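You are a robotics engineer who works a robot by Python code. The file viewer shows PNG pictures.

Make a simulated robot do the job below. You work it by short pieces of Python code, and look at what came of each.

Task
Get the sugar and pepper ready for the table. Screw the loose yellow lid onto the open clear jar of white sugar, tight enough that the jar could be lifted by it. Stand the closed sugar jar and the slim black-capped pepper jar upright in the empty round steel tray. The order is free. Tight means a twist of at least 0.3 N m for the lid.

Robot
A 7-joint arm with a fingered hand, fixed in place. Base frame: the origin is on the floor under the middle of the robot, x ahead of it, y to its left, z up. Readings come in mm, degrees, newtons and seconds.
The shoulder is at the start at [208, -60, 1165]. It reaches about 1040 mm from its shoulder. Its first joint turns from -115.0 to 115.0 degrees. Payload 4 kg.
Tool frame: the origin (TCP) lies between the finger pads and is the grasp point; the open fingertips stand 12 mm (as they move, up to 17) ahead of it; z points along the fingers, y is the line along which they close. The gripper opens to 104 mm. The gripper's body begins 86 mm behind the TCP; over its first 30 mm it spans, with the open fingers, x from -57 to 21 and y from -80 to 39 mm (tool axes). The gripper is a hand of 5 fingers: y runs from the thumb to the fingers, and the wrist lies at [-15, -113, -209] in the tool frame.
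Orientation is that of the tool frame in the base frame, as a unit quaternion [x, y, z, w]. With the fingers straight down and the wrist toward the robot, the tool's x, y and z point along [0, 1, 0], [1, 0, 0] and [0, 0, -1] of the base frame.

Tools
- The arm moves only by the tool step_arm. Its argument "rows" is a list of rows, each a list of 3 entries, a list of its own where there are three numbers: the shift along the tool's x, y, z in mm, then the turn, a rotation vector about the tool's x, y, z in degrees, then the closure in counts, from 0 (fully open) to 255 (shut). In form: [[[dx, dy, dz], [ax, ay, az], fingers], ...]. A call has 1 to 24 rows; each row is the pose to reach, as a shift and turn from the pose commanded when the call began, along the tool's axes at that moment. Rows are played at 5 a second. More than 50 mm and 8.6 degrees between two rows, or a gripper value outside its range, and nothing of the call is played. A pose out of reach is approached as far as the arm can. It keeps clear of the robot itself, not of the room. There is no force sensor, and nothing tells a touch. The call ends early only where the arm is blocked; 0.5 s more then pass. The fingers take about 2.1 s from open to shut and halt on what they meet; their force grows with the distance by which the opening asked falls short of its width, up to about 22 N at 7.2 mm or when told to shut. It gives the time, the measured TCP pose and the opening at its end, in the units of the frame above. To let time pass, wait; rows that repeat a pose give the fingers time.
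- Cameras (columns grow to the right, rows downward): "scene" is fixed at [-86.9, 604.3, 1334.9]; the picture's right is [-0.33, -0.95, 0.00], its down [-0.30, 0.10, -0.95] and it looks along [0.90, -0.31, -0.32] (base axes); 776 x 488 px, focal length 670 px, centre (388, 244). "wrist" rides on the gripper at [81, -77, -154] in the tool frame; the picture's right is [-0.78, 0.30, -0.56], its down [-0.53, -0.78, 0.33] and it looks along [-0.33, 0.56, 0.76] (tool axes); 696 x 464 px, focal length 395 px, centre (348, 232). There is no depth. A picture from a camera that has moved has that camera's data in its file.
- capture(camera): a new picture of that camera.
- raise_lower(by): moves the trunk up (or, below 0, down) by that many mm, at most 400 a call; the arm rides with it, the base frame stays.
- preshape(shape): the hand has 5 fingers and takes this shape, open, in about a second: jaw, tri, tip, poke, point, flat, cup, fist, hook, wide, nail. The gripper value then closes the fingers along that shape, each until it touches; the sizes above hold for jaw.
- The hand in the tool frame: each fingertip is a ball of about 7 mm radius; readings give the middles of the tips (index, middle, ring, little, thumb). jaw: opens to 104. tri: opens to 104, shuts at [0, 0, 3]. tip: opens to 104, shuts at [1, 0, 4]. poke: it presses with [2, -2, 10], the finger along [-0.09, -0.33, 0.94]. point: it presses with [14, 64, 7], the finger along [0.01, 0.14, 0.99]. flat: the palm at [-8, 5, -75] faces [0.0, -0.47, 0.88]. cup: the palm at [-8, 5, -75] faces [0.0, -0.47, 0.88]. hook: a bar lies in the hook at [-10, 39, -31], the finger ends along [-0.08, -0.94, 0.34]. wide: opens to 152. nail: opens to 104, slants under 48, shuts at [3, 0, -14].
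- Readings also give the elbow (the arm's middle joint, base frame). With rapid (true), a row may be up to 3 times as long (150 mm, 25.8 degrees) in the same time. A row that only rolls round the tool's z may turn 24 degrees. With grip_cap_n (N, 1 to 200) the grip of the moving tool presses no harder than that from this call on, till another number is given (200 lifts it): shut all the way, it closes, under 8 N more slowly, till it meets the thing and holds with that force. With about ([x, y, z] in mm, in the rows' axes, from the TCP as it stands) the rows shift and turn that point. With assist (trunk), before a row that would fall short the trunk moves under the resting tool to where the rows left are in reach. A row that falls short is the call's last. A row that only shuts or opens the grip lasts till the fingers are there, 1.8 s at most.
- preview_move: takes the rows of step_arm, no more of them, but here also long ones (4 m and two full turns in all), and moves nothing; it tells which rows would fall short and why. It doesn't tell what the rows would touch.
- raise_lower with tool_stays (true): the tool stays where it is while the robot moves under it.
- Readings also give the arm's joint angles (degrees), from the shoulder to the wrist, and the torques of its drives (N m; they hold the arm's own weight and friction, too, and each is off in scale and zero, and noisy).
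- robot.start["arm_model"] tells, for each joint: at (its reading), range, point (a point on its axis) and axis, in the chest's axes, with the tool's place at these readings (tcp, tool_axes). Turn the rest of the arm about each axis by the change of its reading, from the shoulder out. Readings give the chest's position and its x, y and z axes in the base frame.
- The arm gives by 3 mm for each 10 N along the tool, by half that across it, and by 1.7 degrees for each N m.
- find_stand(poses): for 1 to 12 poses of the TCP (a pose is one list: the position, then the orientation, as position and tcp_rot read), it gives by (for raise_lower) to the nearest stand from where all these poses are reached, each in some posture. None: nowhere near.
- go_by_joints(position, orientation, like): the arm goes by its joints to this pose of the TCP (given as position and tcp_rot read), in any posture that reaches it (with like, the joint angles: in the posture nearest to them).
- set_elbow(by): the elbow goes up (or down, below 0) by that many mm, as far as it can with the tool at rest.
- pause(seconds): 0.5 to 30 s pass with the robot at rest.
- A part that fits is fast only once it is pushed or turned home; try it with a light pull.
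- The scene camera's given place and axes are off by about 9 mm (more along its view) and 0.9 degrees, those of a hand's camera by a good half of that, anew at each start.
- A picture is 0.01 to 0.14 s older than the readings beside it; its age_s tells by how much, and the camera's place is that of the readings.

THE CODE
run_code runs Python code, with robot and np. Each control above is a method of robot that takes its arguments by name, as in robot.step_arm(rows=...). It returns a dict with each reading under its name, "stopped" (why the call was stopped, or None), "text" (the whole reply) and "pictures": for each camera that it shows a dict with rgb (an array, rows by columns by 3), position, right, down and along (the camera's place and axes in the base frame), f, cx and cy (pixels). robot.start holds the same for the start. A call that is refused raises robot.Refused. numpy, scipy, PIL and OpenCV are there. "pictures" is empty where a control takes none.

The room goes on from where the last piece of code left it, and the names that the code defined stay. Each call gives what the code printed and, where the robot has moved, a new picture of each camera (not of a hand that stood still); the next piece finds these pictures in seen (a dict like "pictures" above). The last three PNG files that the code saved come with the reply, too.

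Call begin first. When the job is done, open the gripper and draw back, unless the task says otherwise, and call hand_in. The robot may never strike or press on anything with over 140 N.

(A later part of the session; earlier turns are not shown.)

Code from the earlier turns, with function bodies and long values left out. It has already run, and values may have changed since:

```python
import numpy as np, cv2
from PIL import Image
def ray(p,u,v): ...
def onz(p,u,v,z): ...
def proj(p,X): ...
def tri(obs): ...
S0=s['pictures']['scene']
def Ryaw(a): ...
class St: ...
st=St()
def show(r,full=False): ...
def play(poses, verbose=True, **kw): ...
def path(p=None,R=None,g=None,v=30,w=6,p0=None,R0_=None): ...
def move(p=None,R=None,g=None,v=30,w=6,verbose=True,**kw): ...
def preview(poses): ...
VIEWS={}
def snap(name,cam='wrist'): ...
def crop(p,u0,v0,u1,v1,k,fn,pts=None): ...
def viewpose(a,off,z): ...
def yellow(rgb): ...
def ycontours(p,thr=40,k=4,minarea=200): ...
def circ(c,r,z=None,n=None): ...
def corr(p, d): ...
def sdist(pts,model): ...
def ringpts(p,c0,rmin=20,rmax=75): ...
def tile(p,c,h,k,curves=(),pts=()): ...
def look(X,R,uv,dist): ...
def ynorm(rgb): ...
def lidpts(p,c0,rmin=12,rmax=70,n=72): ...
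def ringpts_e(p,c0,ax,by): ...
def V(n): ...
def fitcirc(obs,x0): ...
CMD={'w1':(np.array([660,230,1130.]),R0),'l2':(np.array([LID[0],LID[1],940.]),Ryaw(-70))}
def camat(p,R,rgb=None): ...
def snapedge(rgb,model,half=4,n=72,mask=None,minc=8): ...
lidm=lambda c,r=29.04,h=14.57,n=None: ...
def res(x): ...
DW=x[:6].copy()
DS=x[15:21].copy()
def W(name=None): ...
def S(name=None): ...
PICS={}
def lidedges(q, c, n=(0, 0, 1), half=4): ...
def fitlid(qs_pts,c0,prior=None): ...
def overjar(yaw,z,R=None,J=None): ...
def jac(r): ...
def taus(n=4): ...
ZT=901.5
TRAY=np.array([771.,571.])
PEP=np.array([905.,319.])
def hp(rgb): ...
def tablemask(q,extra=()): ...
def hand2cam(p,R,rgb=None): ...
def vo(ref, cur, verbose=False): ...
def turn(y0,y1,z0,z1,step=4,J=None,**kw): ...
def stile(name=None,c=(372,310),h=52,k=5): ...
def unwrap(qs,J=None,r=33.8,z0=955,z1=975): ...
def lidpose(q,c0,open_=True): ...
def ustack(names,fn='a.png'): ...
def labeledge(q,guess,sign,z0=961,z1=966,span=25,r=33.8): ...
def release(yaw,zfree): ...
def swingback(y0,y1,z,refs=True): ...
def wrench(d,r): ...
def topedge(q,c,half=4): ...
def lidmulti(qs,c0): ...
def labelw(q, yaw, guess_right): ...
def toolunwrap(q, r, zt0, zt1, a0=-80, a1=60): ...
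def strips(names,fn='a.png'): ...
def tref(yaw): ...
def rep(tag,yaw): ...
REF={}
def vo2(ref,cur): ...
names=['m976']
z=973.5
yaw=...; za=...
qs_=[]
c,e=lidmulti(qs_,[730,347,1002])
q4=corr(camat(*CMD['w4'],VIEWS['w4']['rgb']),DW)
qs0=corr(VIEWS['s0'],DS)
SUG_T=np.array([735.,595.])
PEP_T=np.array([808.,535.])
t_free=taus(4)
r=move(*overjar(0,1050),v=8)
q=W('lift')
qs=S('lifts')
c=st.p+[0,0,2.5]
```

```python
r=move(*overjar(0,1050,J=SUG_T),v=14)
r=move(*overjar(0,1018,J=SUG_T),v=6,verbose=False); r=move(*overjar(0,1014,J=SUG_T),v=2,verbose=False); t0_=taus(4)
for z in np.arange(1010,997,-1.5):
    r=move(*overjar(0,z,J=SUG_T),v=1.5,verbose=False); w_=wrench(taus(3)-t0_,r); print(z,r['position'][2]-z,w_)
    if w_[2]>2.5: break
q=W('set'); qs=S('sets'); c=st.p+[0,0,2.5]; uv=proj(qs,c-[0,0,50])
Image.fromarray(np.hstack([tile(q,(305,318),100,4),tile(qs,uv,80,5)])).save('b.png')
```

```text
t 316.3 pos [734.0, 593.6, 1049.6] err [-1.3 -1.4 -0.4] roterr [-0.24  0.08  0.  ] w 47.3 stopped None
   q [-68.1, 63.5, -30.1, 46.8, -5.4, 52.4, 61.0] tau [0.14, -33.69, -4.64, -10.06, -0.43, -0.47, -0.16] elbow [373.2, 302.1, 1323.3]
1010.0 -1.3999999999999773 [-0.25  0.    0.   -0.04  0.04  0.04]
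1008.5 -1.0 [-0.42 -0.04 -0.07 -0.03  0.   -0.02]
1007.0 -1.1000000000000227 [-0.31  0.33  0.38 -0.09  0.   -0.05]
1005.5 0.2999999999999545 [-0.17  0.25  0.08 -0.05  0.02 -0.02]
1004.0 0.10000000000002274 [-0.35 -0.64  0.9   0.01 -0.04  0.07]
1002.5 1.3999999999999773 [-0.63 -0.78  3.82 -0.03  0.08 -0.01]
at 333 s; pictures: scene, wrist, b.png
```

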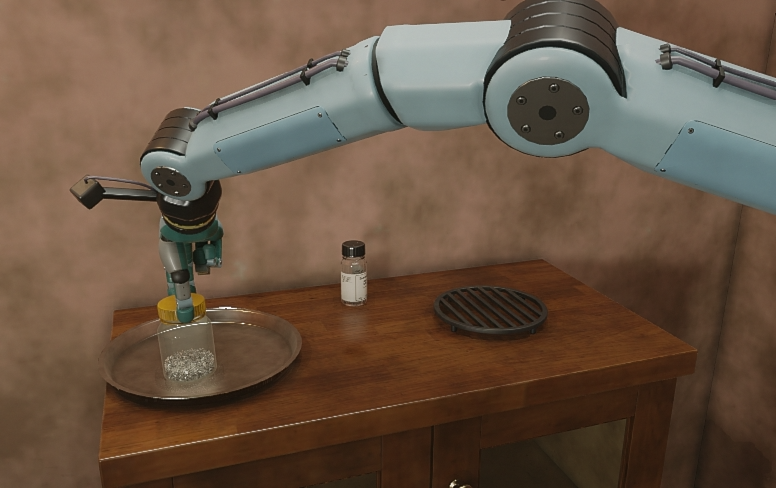

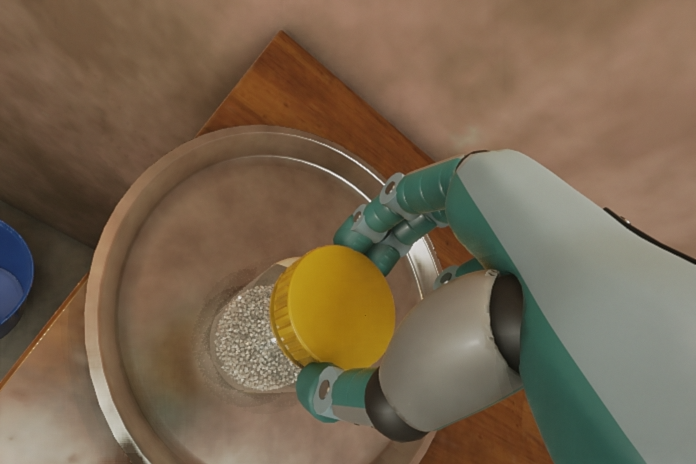

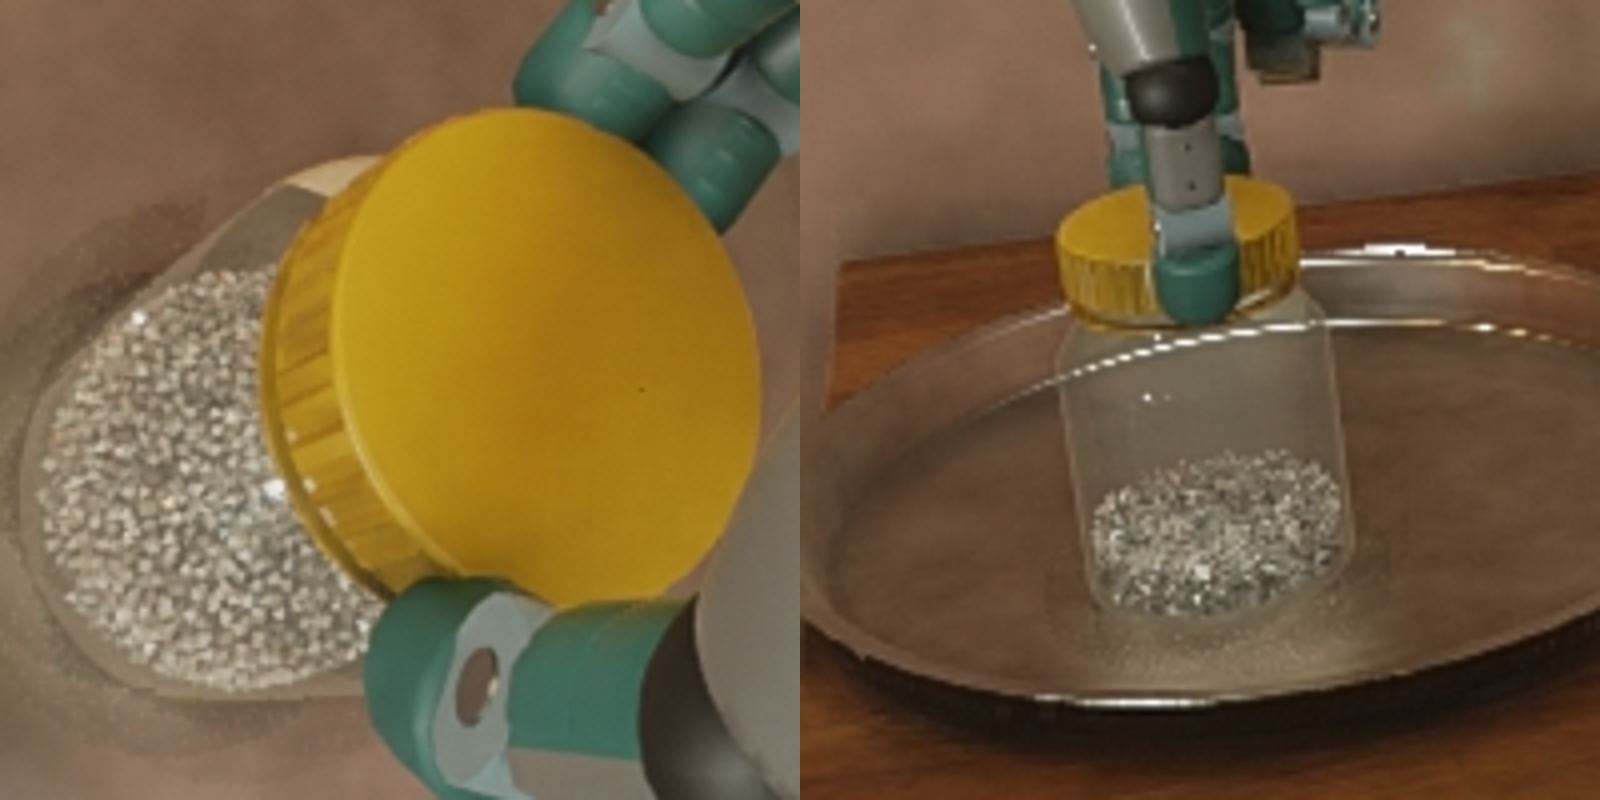

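```python
print('back corner',onz(PICS['set'],282,30,ZT), onz(PICS['set'],435,162,ZT))
move(*overjar(0,1003.5,J=SUG_T),v=1,verbose=False)
r=play([(st.p,st.R,45)]); r=move(*overjar(0,1030,J=SUG_T),v=6,verbose=False); W('rel'); r=move(*overjar(0,1075,J=SUG_T),v=15,verbose=False)
ps=path([840,380,1075],Ryaw(-20))
print(preview(ps+[(np.r_[PEP,1050],Ryaw(-45),45),(np.r_[PEP,996],Ryaw(-45),45)])['text'])
r=play(ps); W('pp0')
r=move(np.r_[PEP[0]-25,PEP[1],1055],Ryaw(-45),v=20); W('pp1'); S('pp1s')
T=[]
for n in ('pp0','pp1'):
    q=PICS[n]; c=np.r_[PEP,1001.5]; T.append(tile(q,proj(q,c-[0,0,30]),70,5,[proj(q,circ(c,18.5))[::2],proj(q,circ(PEP,21.5,903))[::2]]))
Image.fromarray(np.hstack(T)).save('b.png')
```

```text
back corner [994.13 698.13 901.5 ] [992.   493.79 901.5 ]
t 336.1 pos [735.3, 594.5, 1003.2] err [ 0.  -0.5 -0.3] roterr [-0.24  0.08  0.  ] w 86.5 stopped None
   q [-68.4, 66.2, -30.2, 48.6, -5.5, 48.4, 63.0] tau [-0.03, -34.67, -5.06, -9.38, -0.49, -0.49, -0.13] elbow [372.9, 306.1, 1306.2]
every row is in reach
fingertips at the last pose, as now bent (base frame): [[946.0, 289.0, 992.0], [934.0, 277.0, 992.0], [882.0, 306.0, 1051.0], [873.0, 298.0, 1058.0], [869.0, 354.0, 993.0]]
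t 341.2 pos [839.3, 379.8, 1074.5] err [-0.7 -0.2 -0.5] roterr [0.03 0.16 0.21] w 86.5 stopped None
   q [-60.3, 52.6, -36.0, 68.9, -5.6, 45.1, 64.5] tau [0.12, -29.96, -6.18, -9.03, -0.47, -0.39, -0.1] elbow [407.2, 236.3, 1398.1]
t 342.7 pos [878.8, 318.6, 1055.0] err [-1.2 -0.4  0. ] roterr [0.06 0.15 0.03] w 86.5 stopped None
   q [-55.3, 60.6, -41.2, 58.0, -1.2, 61.1, 80.0] tau [0.27, -31.31, -6.61, -8.66, -0.48, -0.11, -0.1] elbow [449.9, 242.0, 1345.1]
at 343 s; pictures: scene, wrist, b.png
```

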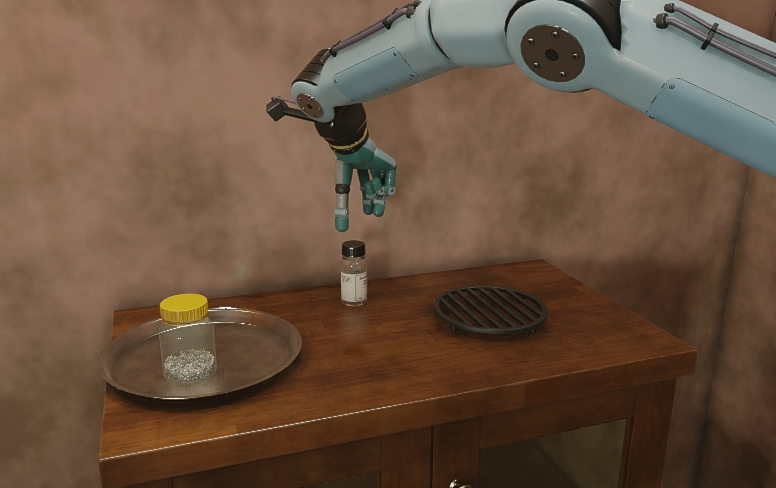

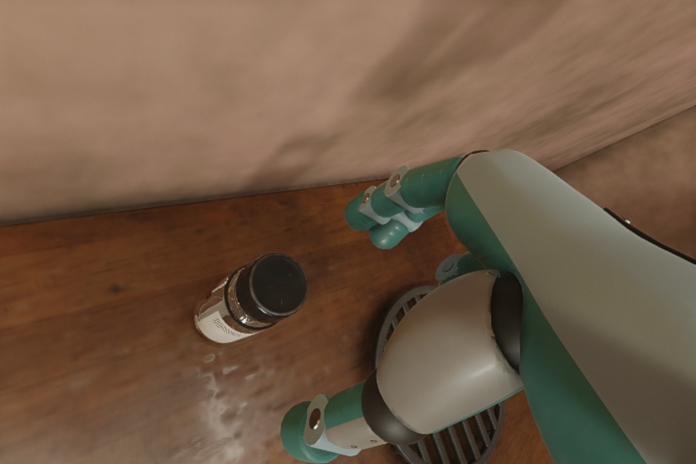

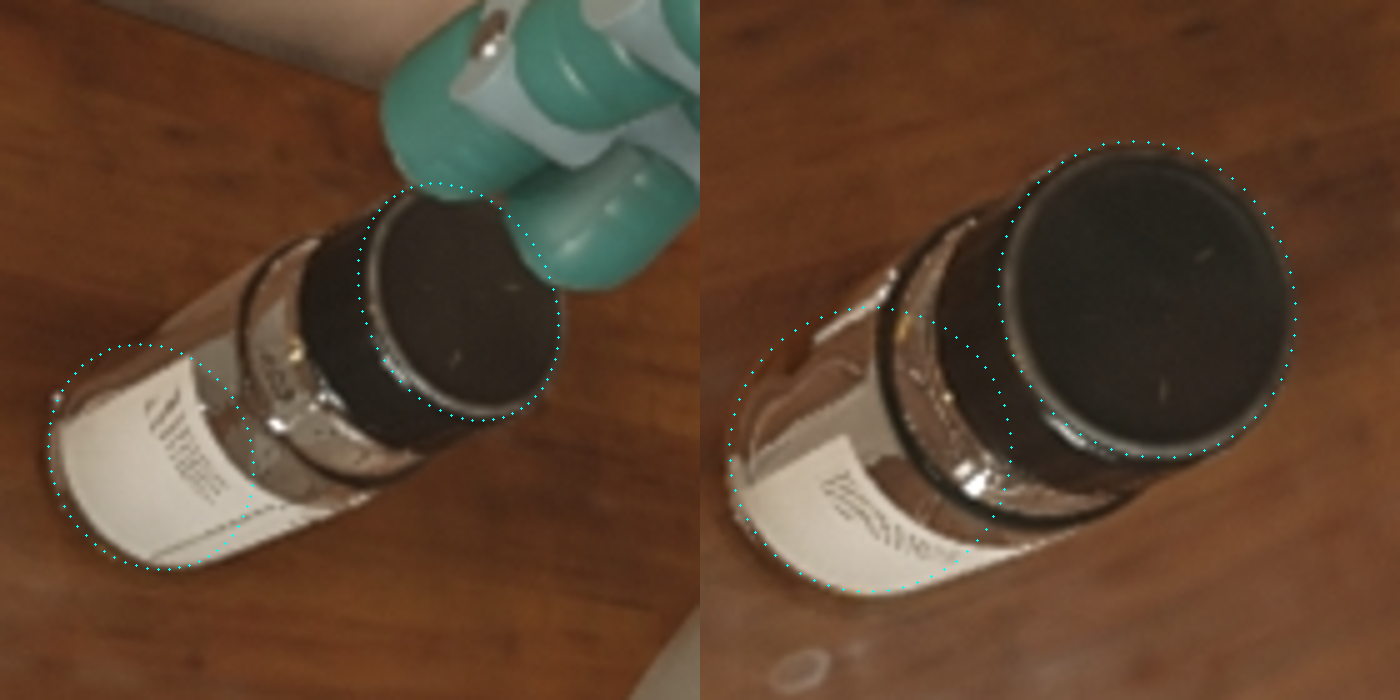

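```python
PEP=np.array([905.3,318.8]); LT=np.array([0.,-0.3,0])
play([(st.p,st.R,90)],verbose=False)
move(*overjar(-45,1035,J=PEP),v=10,verbose=False); r=move(*overjar(-45,997,J=PEP),v=6)
W('pg0'); S('pg0s')
r=play([(st.p,st.R,140)],verbose=False); r=play([(st.p,st.R,255)],grip_cap_n=12); print(r['fingertips']); W('pg1'); S('pg1s')
r=move(*overjar(-45,1012,J=PEP),v=3); print(r['fingertips']); W('pg2'); S('pg2s')
Image.fromarray(np.vstack([np.hstack([tile(PICS[n],(310,318),100,2) for n in ('pg0','pg1','pg2')]),np.hstack([tile(PICS[n+'s'],(354,262),50,4) for n in ('pg0','pg1','pg2')])])).save('b.png')
```

```text
t 347.4 pos [904.1, 318.4, 996.7] err [-1.41 -0.19 -0.3 ] roterr [0.06 0.15 0.03] w 67.8 stopped None
   q [-51.8, 67.3, -39.7, 52.2, -0.2, 59.9, 81.2] tau [-0.27, -32.5, -6.22, -8.22, -0.61, -0.25, -0.15] elbow [478.0, 241.2, 1302.5]
t 350.3 pos [904.1, 318.4, 996.3] err [-1.41 -0.19 -0.7 ] roterr [0.06 0.15 0.03] w 32.9 stopped None
   q [-51.8, 67.3, -39.7, 52.2, -0.2, 59.8, 81.2] tau [0.03, -33.29, -6.18, -8.49, -0.65, -0.36, -0.13] elbow [477.1, 242.0, 1299.3]
[[9.2, 21.6, 4.2], [-9.3, 22.8, 4.6], [-25.0, -7.1, -58.2], [-36.1, -8.2, -65.5], [0.3, -23.1, 3.4]]
t 351.9 pos [905.8, 317.9, 1011.9] err [ 0.29 -0.69 -0.1 ] roterr [0.06 0.15 0.03] w 32.1 stopped None
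   q [-51.7, 66.3, -39.8, 51.8, -0.4, 60.9, 80.6] tau [0.04, -33.8, -6.82, -9.2, -0.79, -0.17, -0.17] elbow [473.4, 239.1, 1309.6]
[[9.2, 21.6, 4.2], [-9.2, 22.9, 3.2], [-25.3, -4.5, -65.2], [-36.6, -5.8, -70.5], [0.3, -23.1, 3.4]]
at 352 s; pictures: scene, wrist, b.png
```

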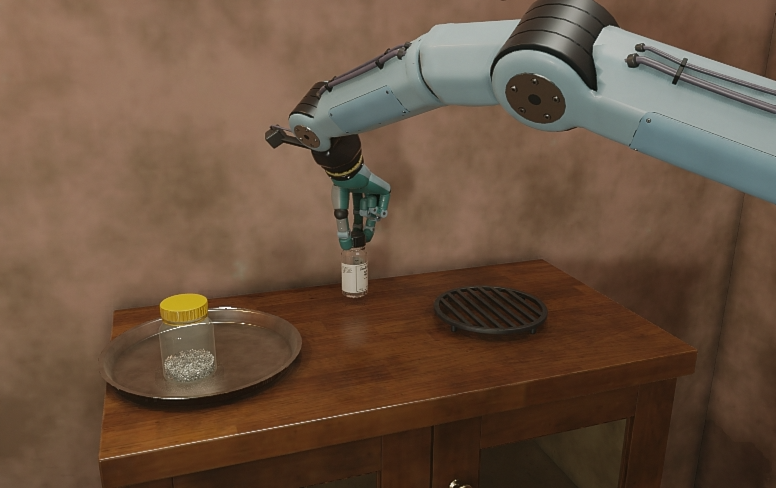

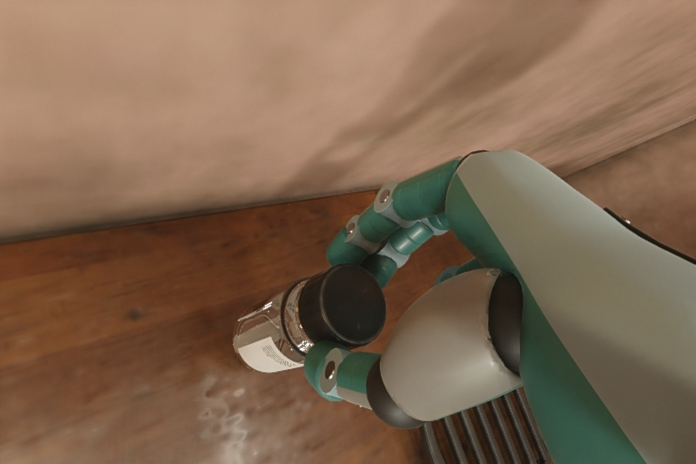

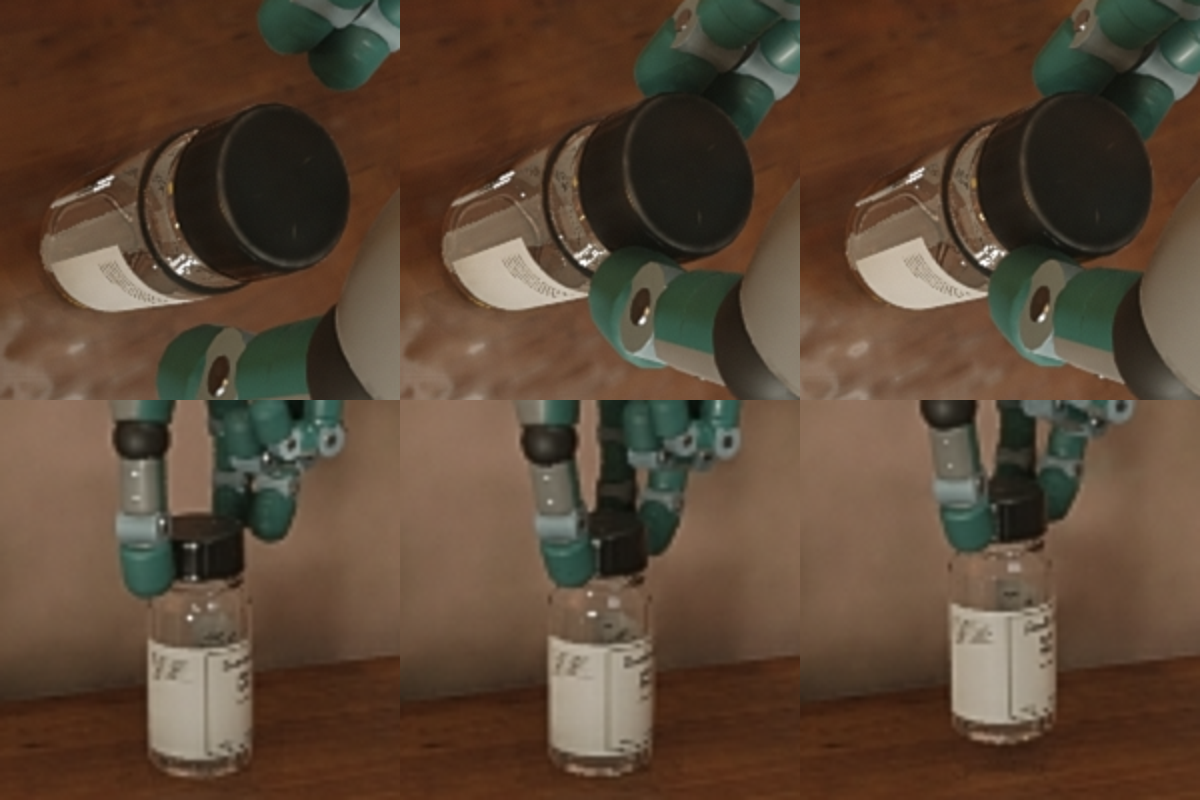

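```python
way=[overjar(-45,1048,J=PEP),overjar(-30,1048,J=[850,380]),overjar(20,1048,J=PEP_T)]
t=preview([(p,R,255) for p,R in way+[overjar(20,998,J=PEP_T)]])['text']; print(t)
assert t.startswith('every')
move(*way[0],v=8,verbose=False)
r=play(path(*way[1],v=14,w=4)+path(*way[2],v=14,w=4,p0=way[1][0],R0_=way[1][1])); print(r['fingertips'])
r=move(*overjar(20,1016,J=PEP_T),v=6,verbose=False); r=move(*overjar(20,1011,J=PEP_T),v=2,verbose=False); t0_=taus(4); W('ph'); S('phs')
for z in np.arange(1007,995,-1.5):
    r=move(*overjar(20,z,J=PEP_T),v=1.5,verbose=False); w_=wrench(taus(3)-t0_,r); print(z,round(r['position'][2]-z,1),w_)
    if w_[2]>2.0: break
q=W('pset'); qs=S('psets'); uv=proj(qs,st.p-[0,0,50])
vert=np.array([np.r_[PEP_T,zz] for zz in np.arange(905,1010,4)])
Image.fromarray(np.hstack([tile(q,(305,318),100,4,[proj(q,vert)]),tile(qs,uv,50,8,[proj(qs,vert)])])).save('b.png')
```

```text
every row is in reach
fingertips at the last pose, as now bent (base frame): [[826.0, 551.0, 994.0], [833.0, 534.0, 995.0], [813.0, 510.0, 1064.0], [816.0, 498.0, 1068.0], [785.0, 526.0, 995.0]]
t 358.0 pos [807.6, 533.8, 1048.5] err [-0.68 -1.3   0.5 ] roterr [ 0.07  0.09 -0.05] w 32.1 stopped None
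   q [-54.5, 56.7, -15.9, 57.3, -7.2, 34.2, 34.3] tau [0.08, -33.85, -2.96, -11.07, -0.1, -0.87, -0.15] elbow [432.1, 238.2, 1365.6]
[[9.2, 21.6, 4.2], [-9.2, 22.9, 3.2], [-25.3, -4.5, -65.2], [-36.6, -5.8, -70.5], [0.3, -23.1, 3.4]]
1007.0 0.3 [ 0.31 -0.27 -0.13  0.04  0.03  0.07]
1005.5 -1.0 [ 0.18  0.13 -0.26  0.    0.02  0.03]
1004.0 0.5 [ 0.18 -0.26  0.    0.03  0.01  0.06]
1002.5 1.9 [ 0.16 -0.24  0.19  0.02  0.06  0.07]
1001.0 0.2 [ 0.31 -0.23  1.22  0.01  0.07  0.05]
999.5 1.5 [ 0.35 -0.26  3.7  -0.04  0.02 -0.01]
at 375 s; pictures: scene, wrist, b.png
```

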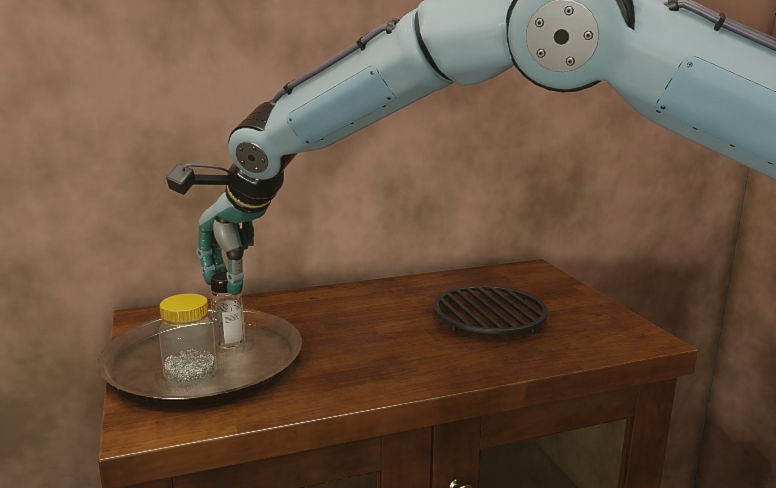

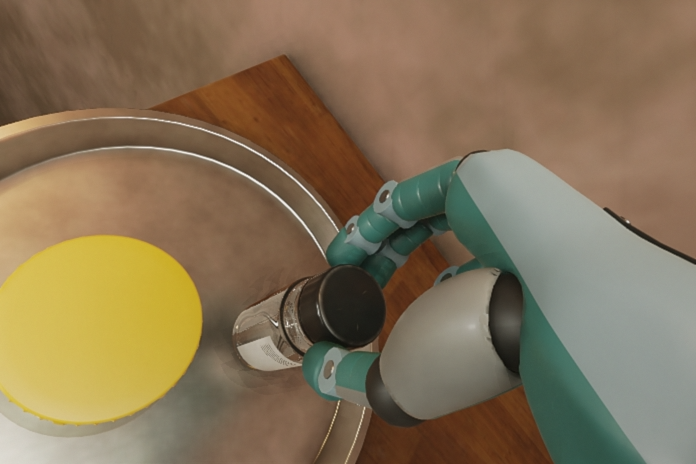

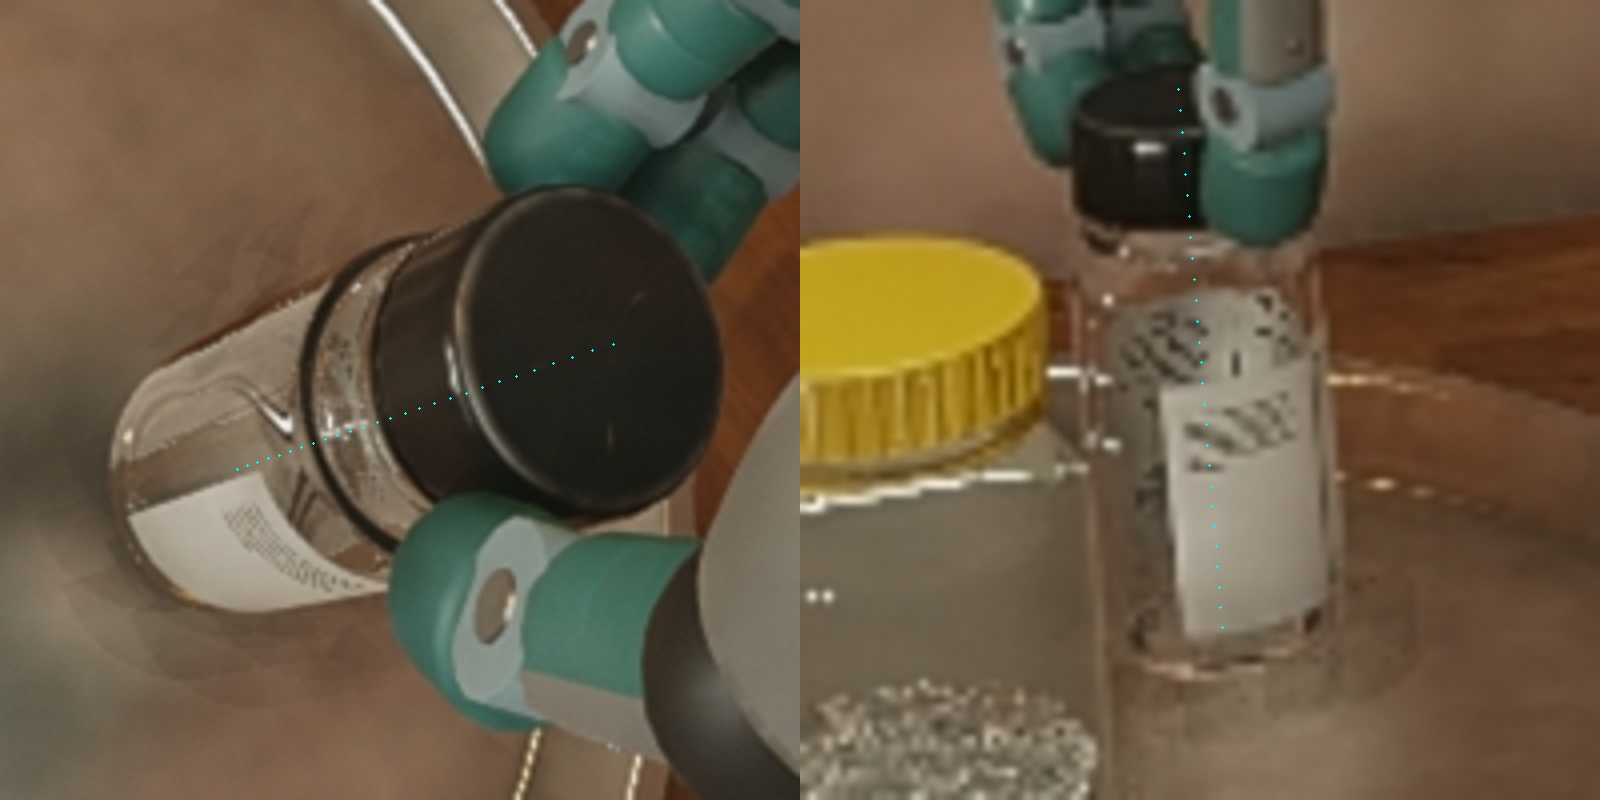

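```python
move(*overjar(20,1000.3,J=PEP_T),v=1,verbose=False)
r=play([(st.p,st.R,150)],verbose=False); r=play([(st.p,st.R,95)]); W('pr')
r=move(*overjar(20,1035,J=PEP_T),v=6,verbose=False); r=move(*overjar(20,1095,J=PEP_T),v=15,verbose=False)
r=play([(st.p,st.R,0)],grip_cap_n=200,verbose=False)
ps=path([700,440,1130],Ryaw(20),v=20); print(preview(ps)['text'].split('\n')[0]); r=play(ps); q=W('fin1')
ps=path([640,230,1150],Ryaw(0),v=25); print(preview(ps)['text'].split('\n')[0]); r=play(ps)
r=robot.pause(seconds=3); st.last=r; qs=S('fin'); W('fin2')
Image.fromarray(q['rgb']).resize((1392,928),Image.BICUBIC).save('a.png')
crop(qs,90,255,320,415,6,'b.png')
Image.fromarray(np.abs(qs['rgb'].astype(int)-S0['rgb'].astype(int))[220:488].clip(0,63).astype(np.uint8)*4).resize((1552,536)).save('c.png')
```

```text
t 378.2 pos [806.8, 534.4, 999.9] err [-1.48 -0.7  -0.4 ] roterr [0.   0.   0.11] w 66.4 stopped None
   q [-54.9, 59.7, -16.5, 58.9, -7.3, 29.9, 35.9] tau [-0.14, -32.89, -2.88, -10.48, -0.04, -0.73, -0.12] elbow [440.7, 250.0, 1342.6]
every row is in reach
t 384.9 pos [699.2, 438.8, 1130.4] err [-0.8 -1.2  0.4] roterr [ 0.09 -0.07 -0.05] w 103.9 stopped None
   q [-64.2, 32.6, -22.2, 91.6, -12.1, 25.1, 38.2] tau [-0.49, -24.65, -3.13, -9.89, -0.12, -0.64, -0.18] elbow [331.0, 170.6, 1501.0]
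every row is in reach
t 387.2 pos [638.1, 229.2, 1150.2] err [-1.9 -0.8  0.2] roterr [0.16 0.   0.16] w 103.9 stopped None
   q [-88.4, 14.9, -54.4, 121.7, -27.2, 21.6, 61.1] tau [-0.63, -11.43, -3.08, -9.0, -0.22, -0.39, -0.14] elbow [244.8, 69.9, 1568.5]
at 390 s; pictures: scene, wrist, a.png, b.png, c.png
```

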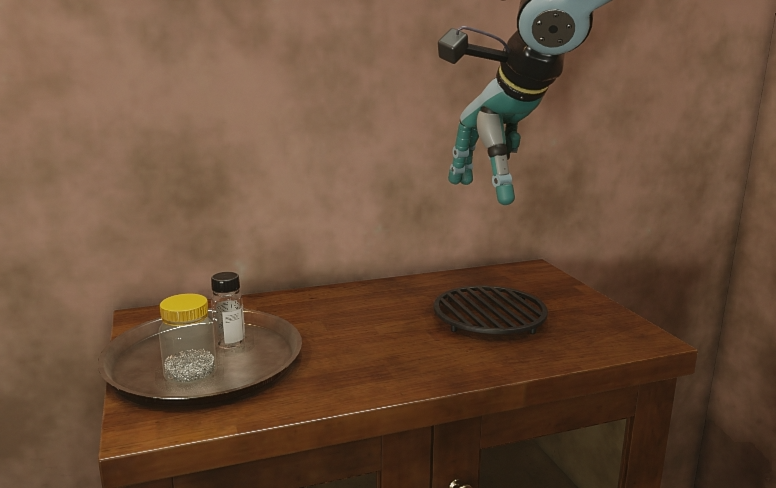

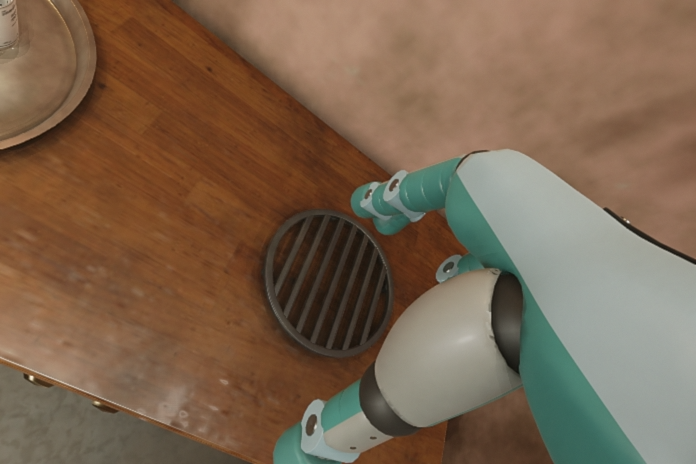

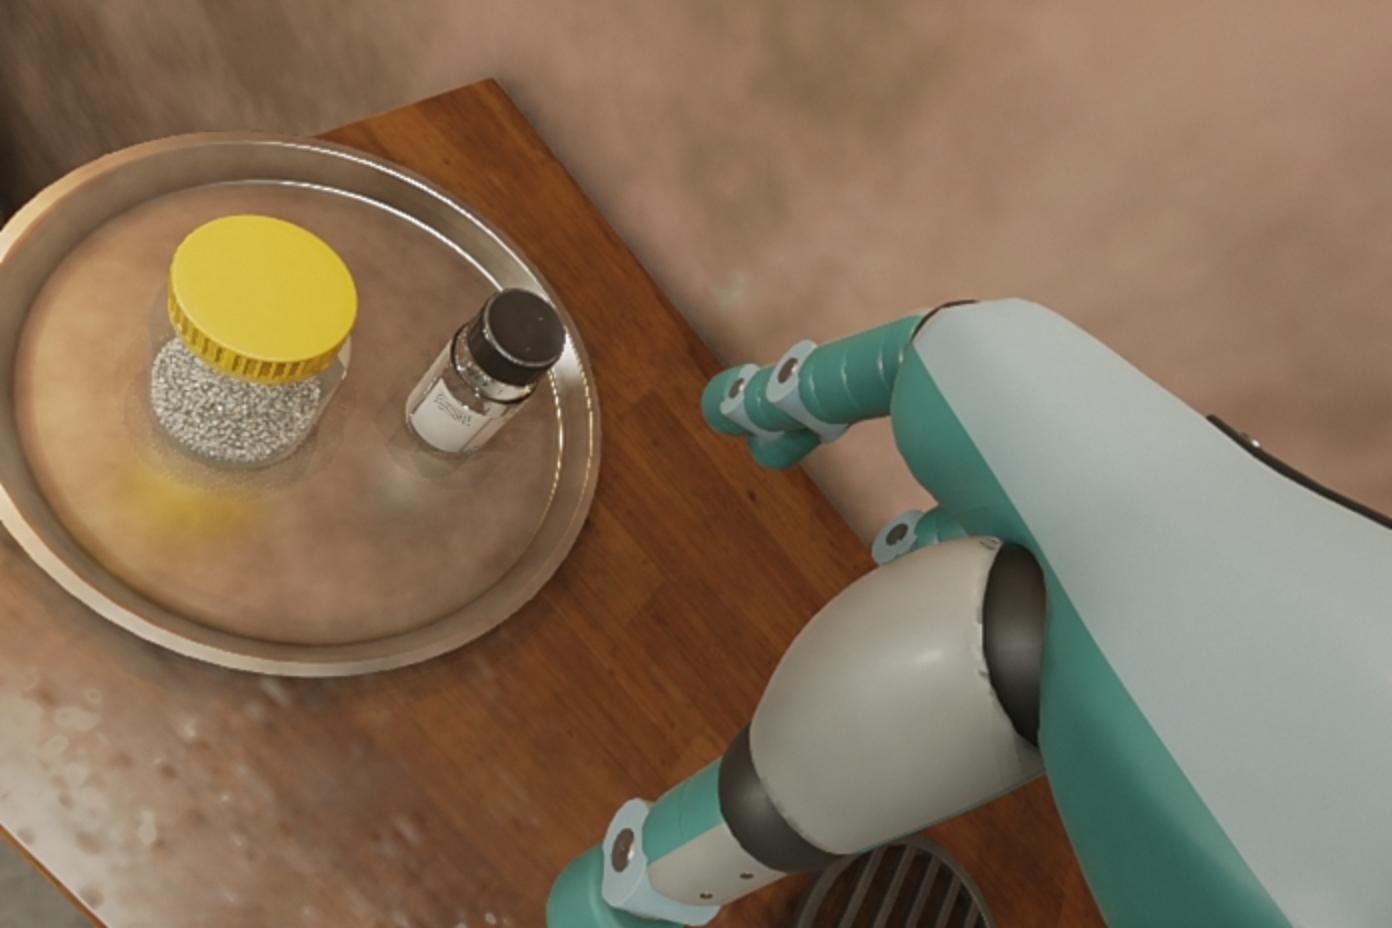

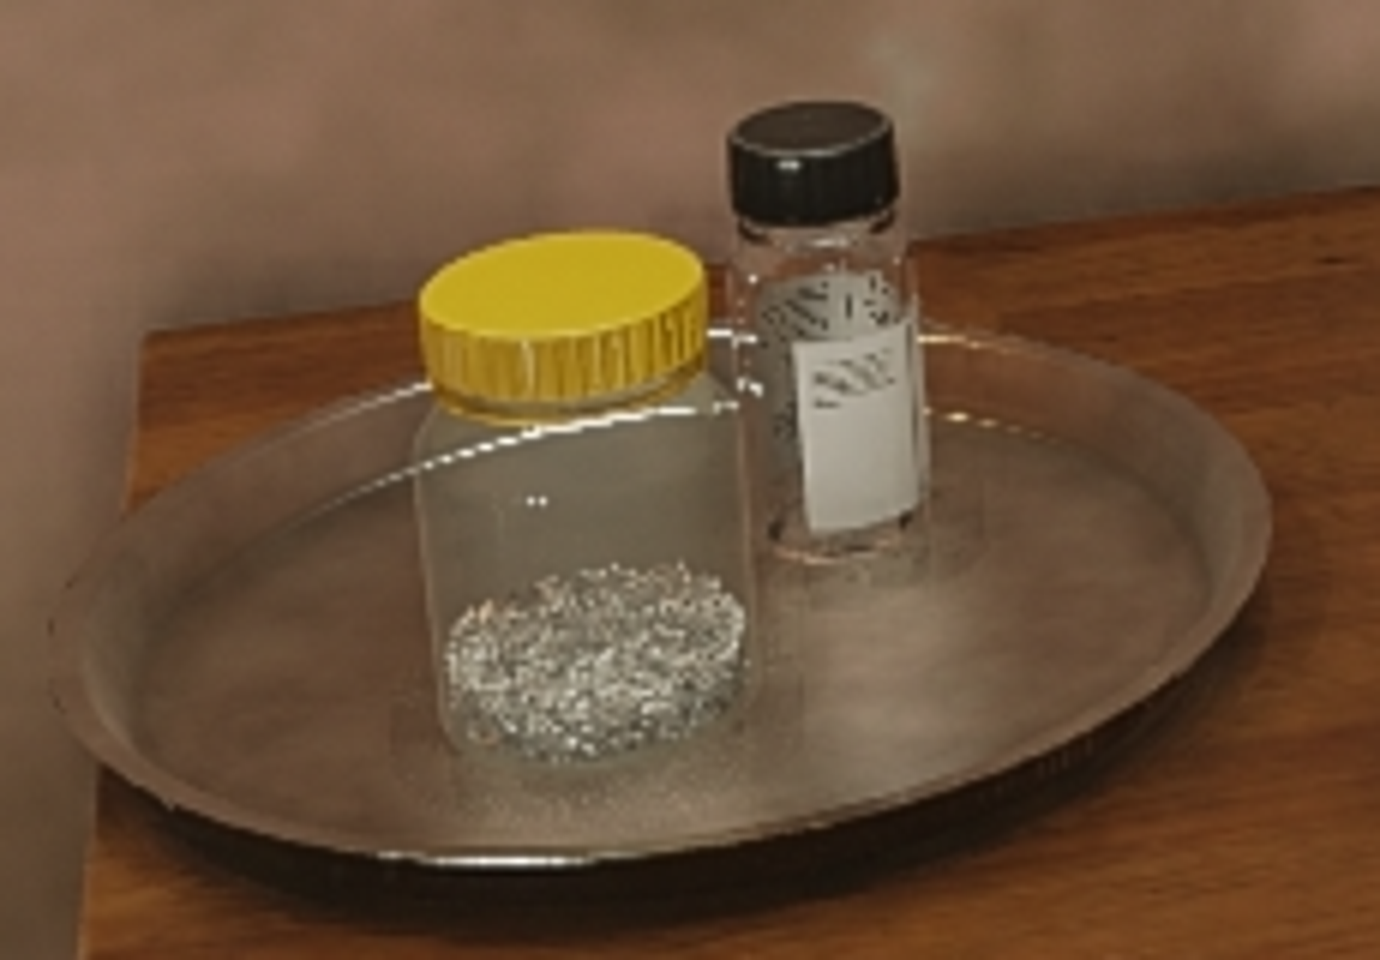

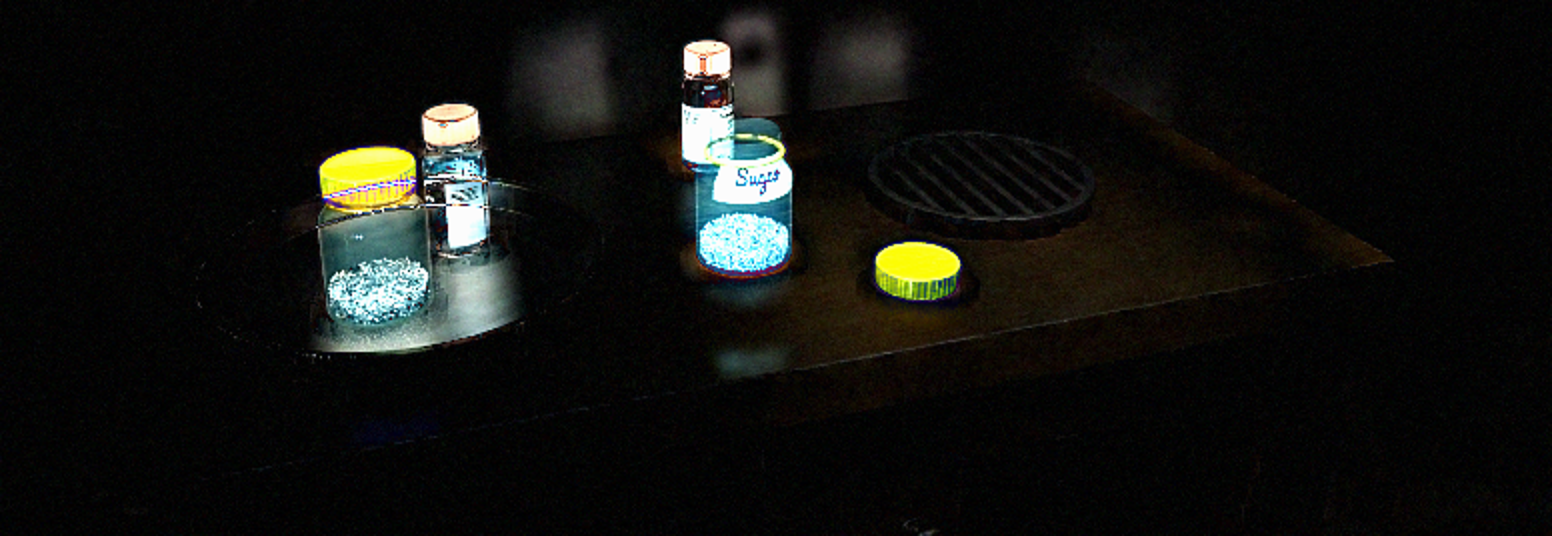

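Request:
hand_in()

```text
Handed in.
```

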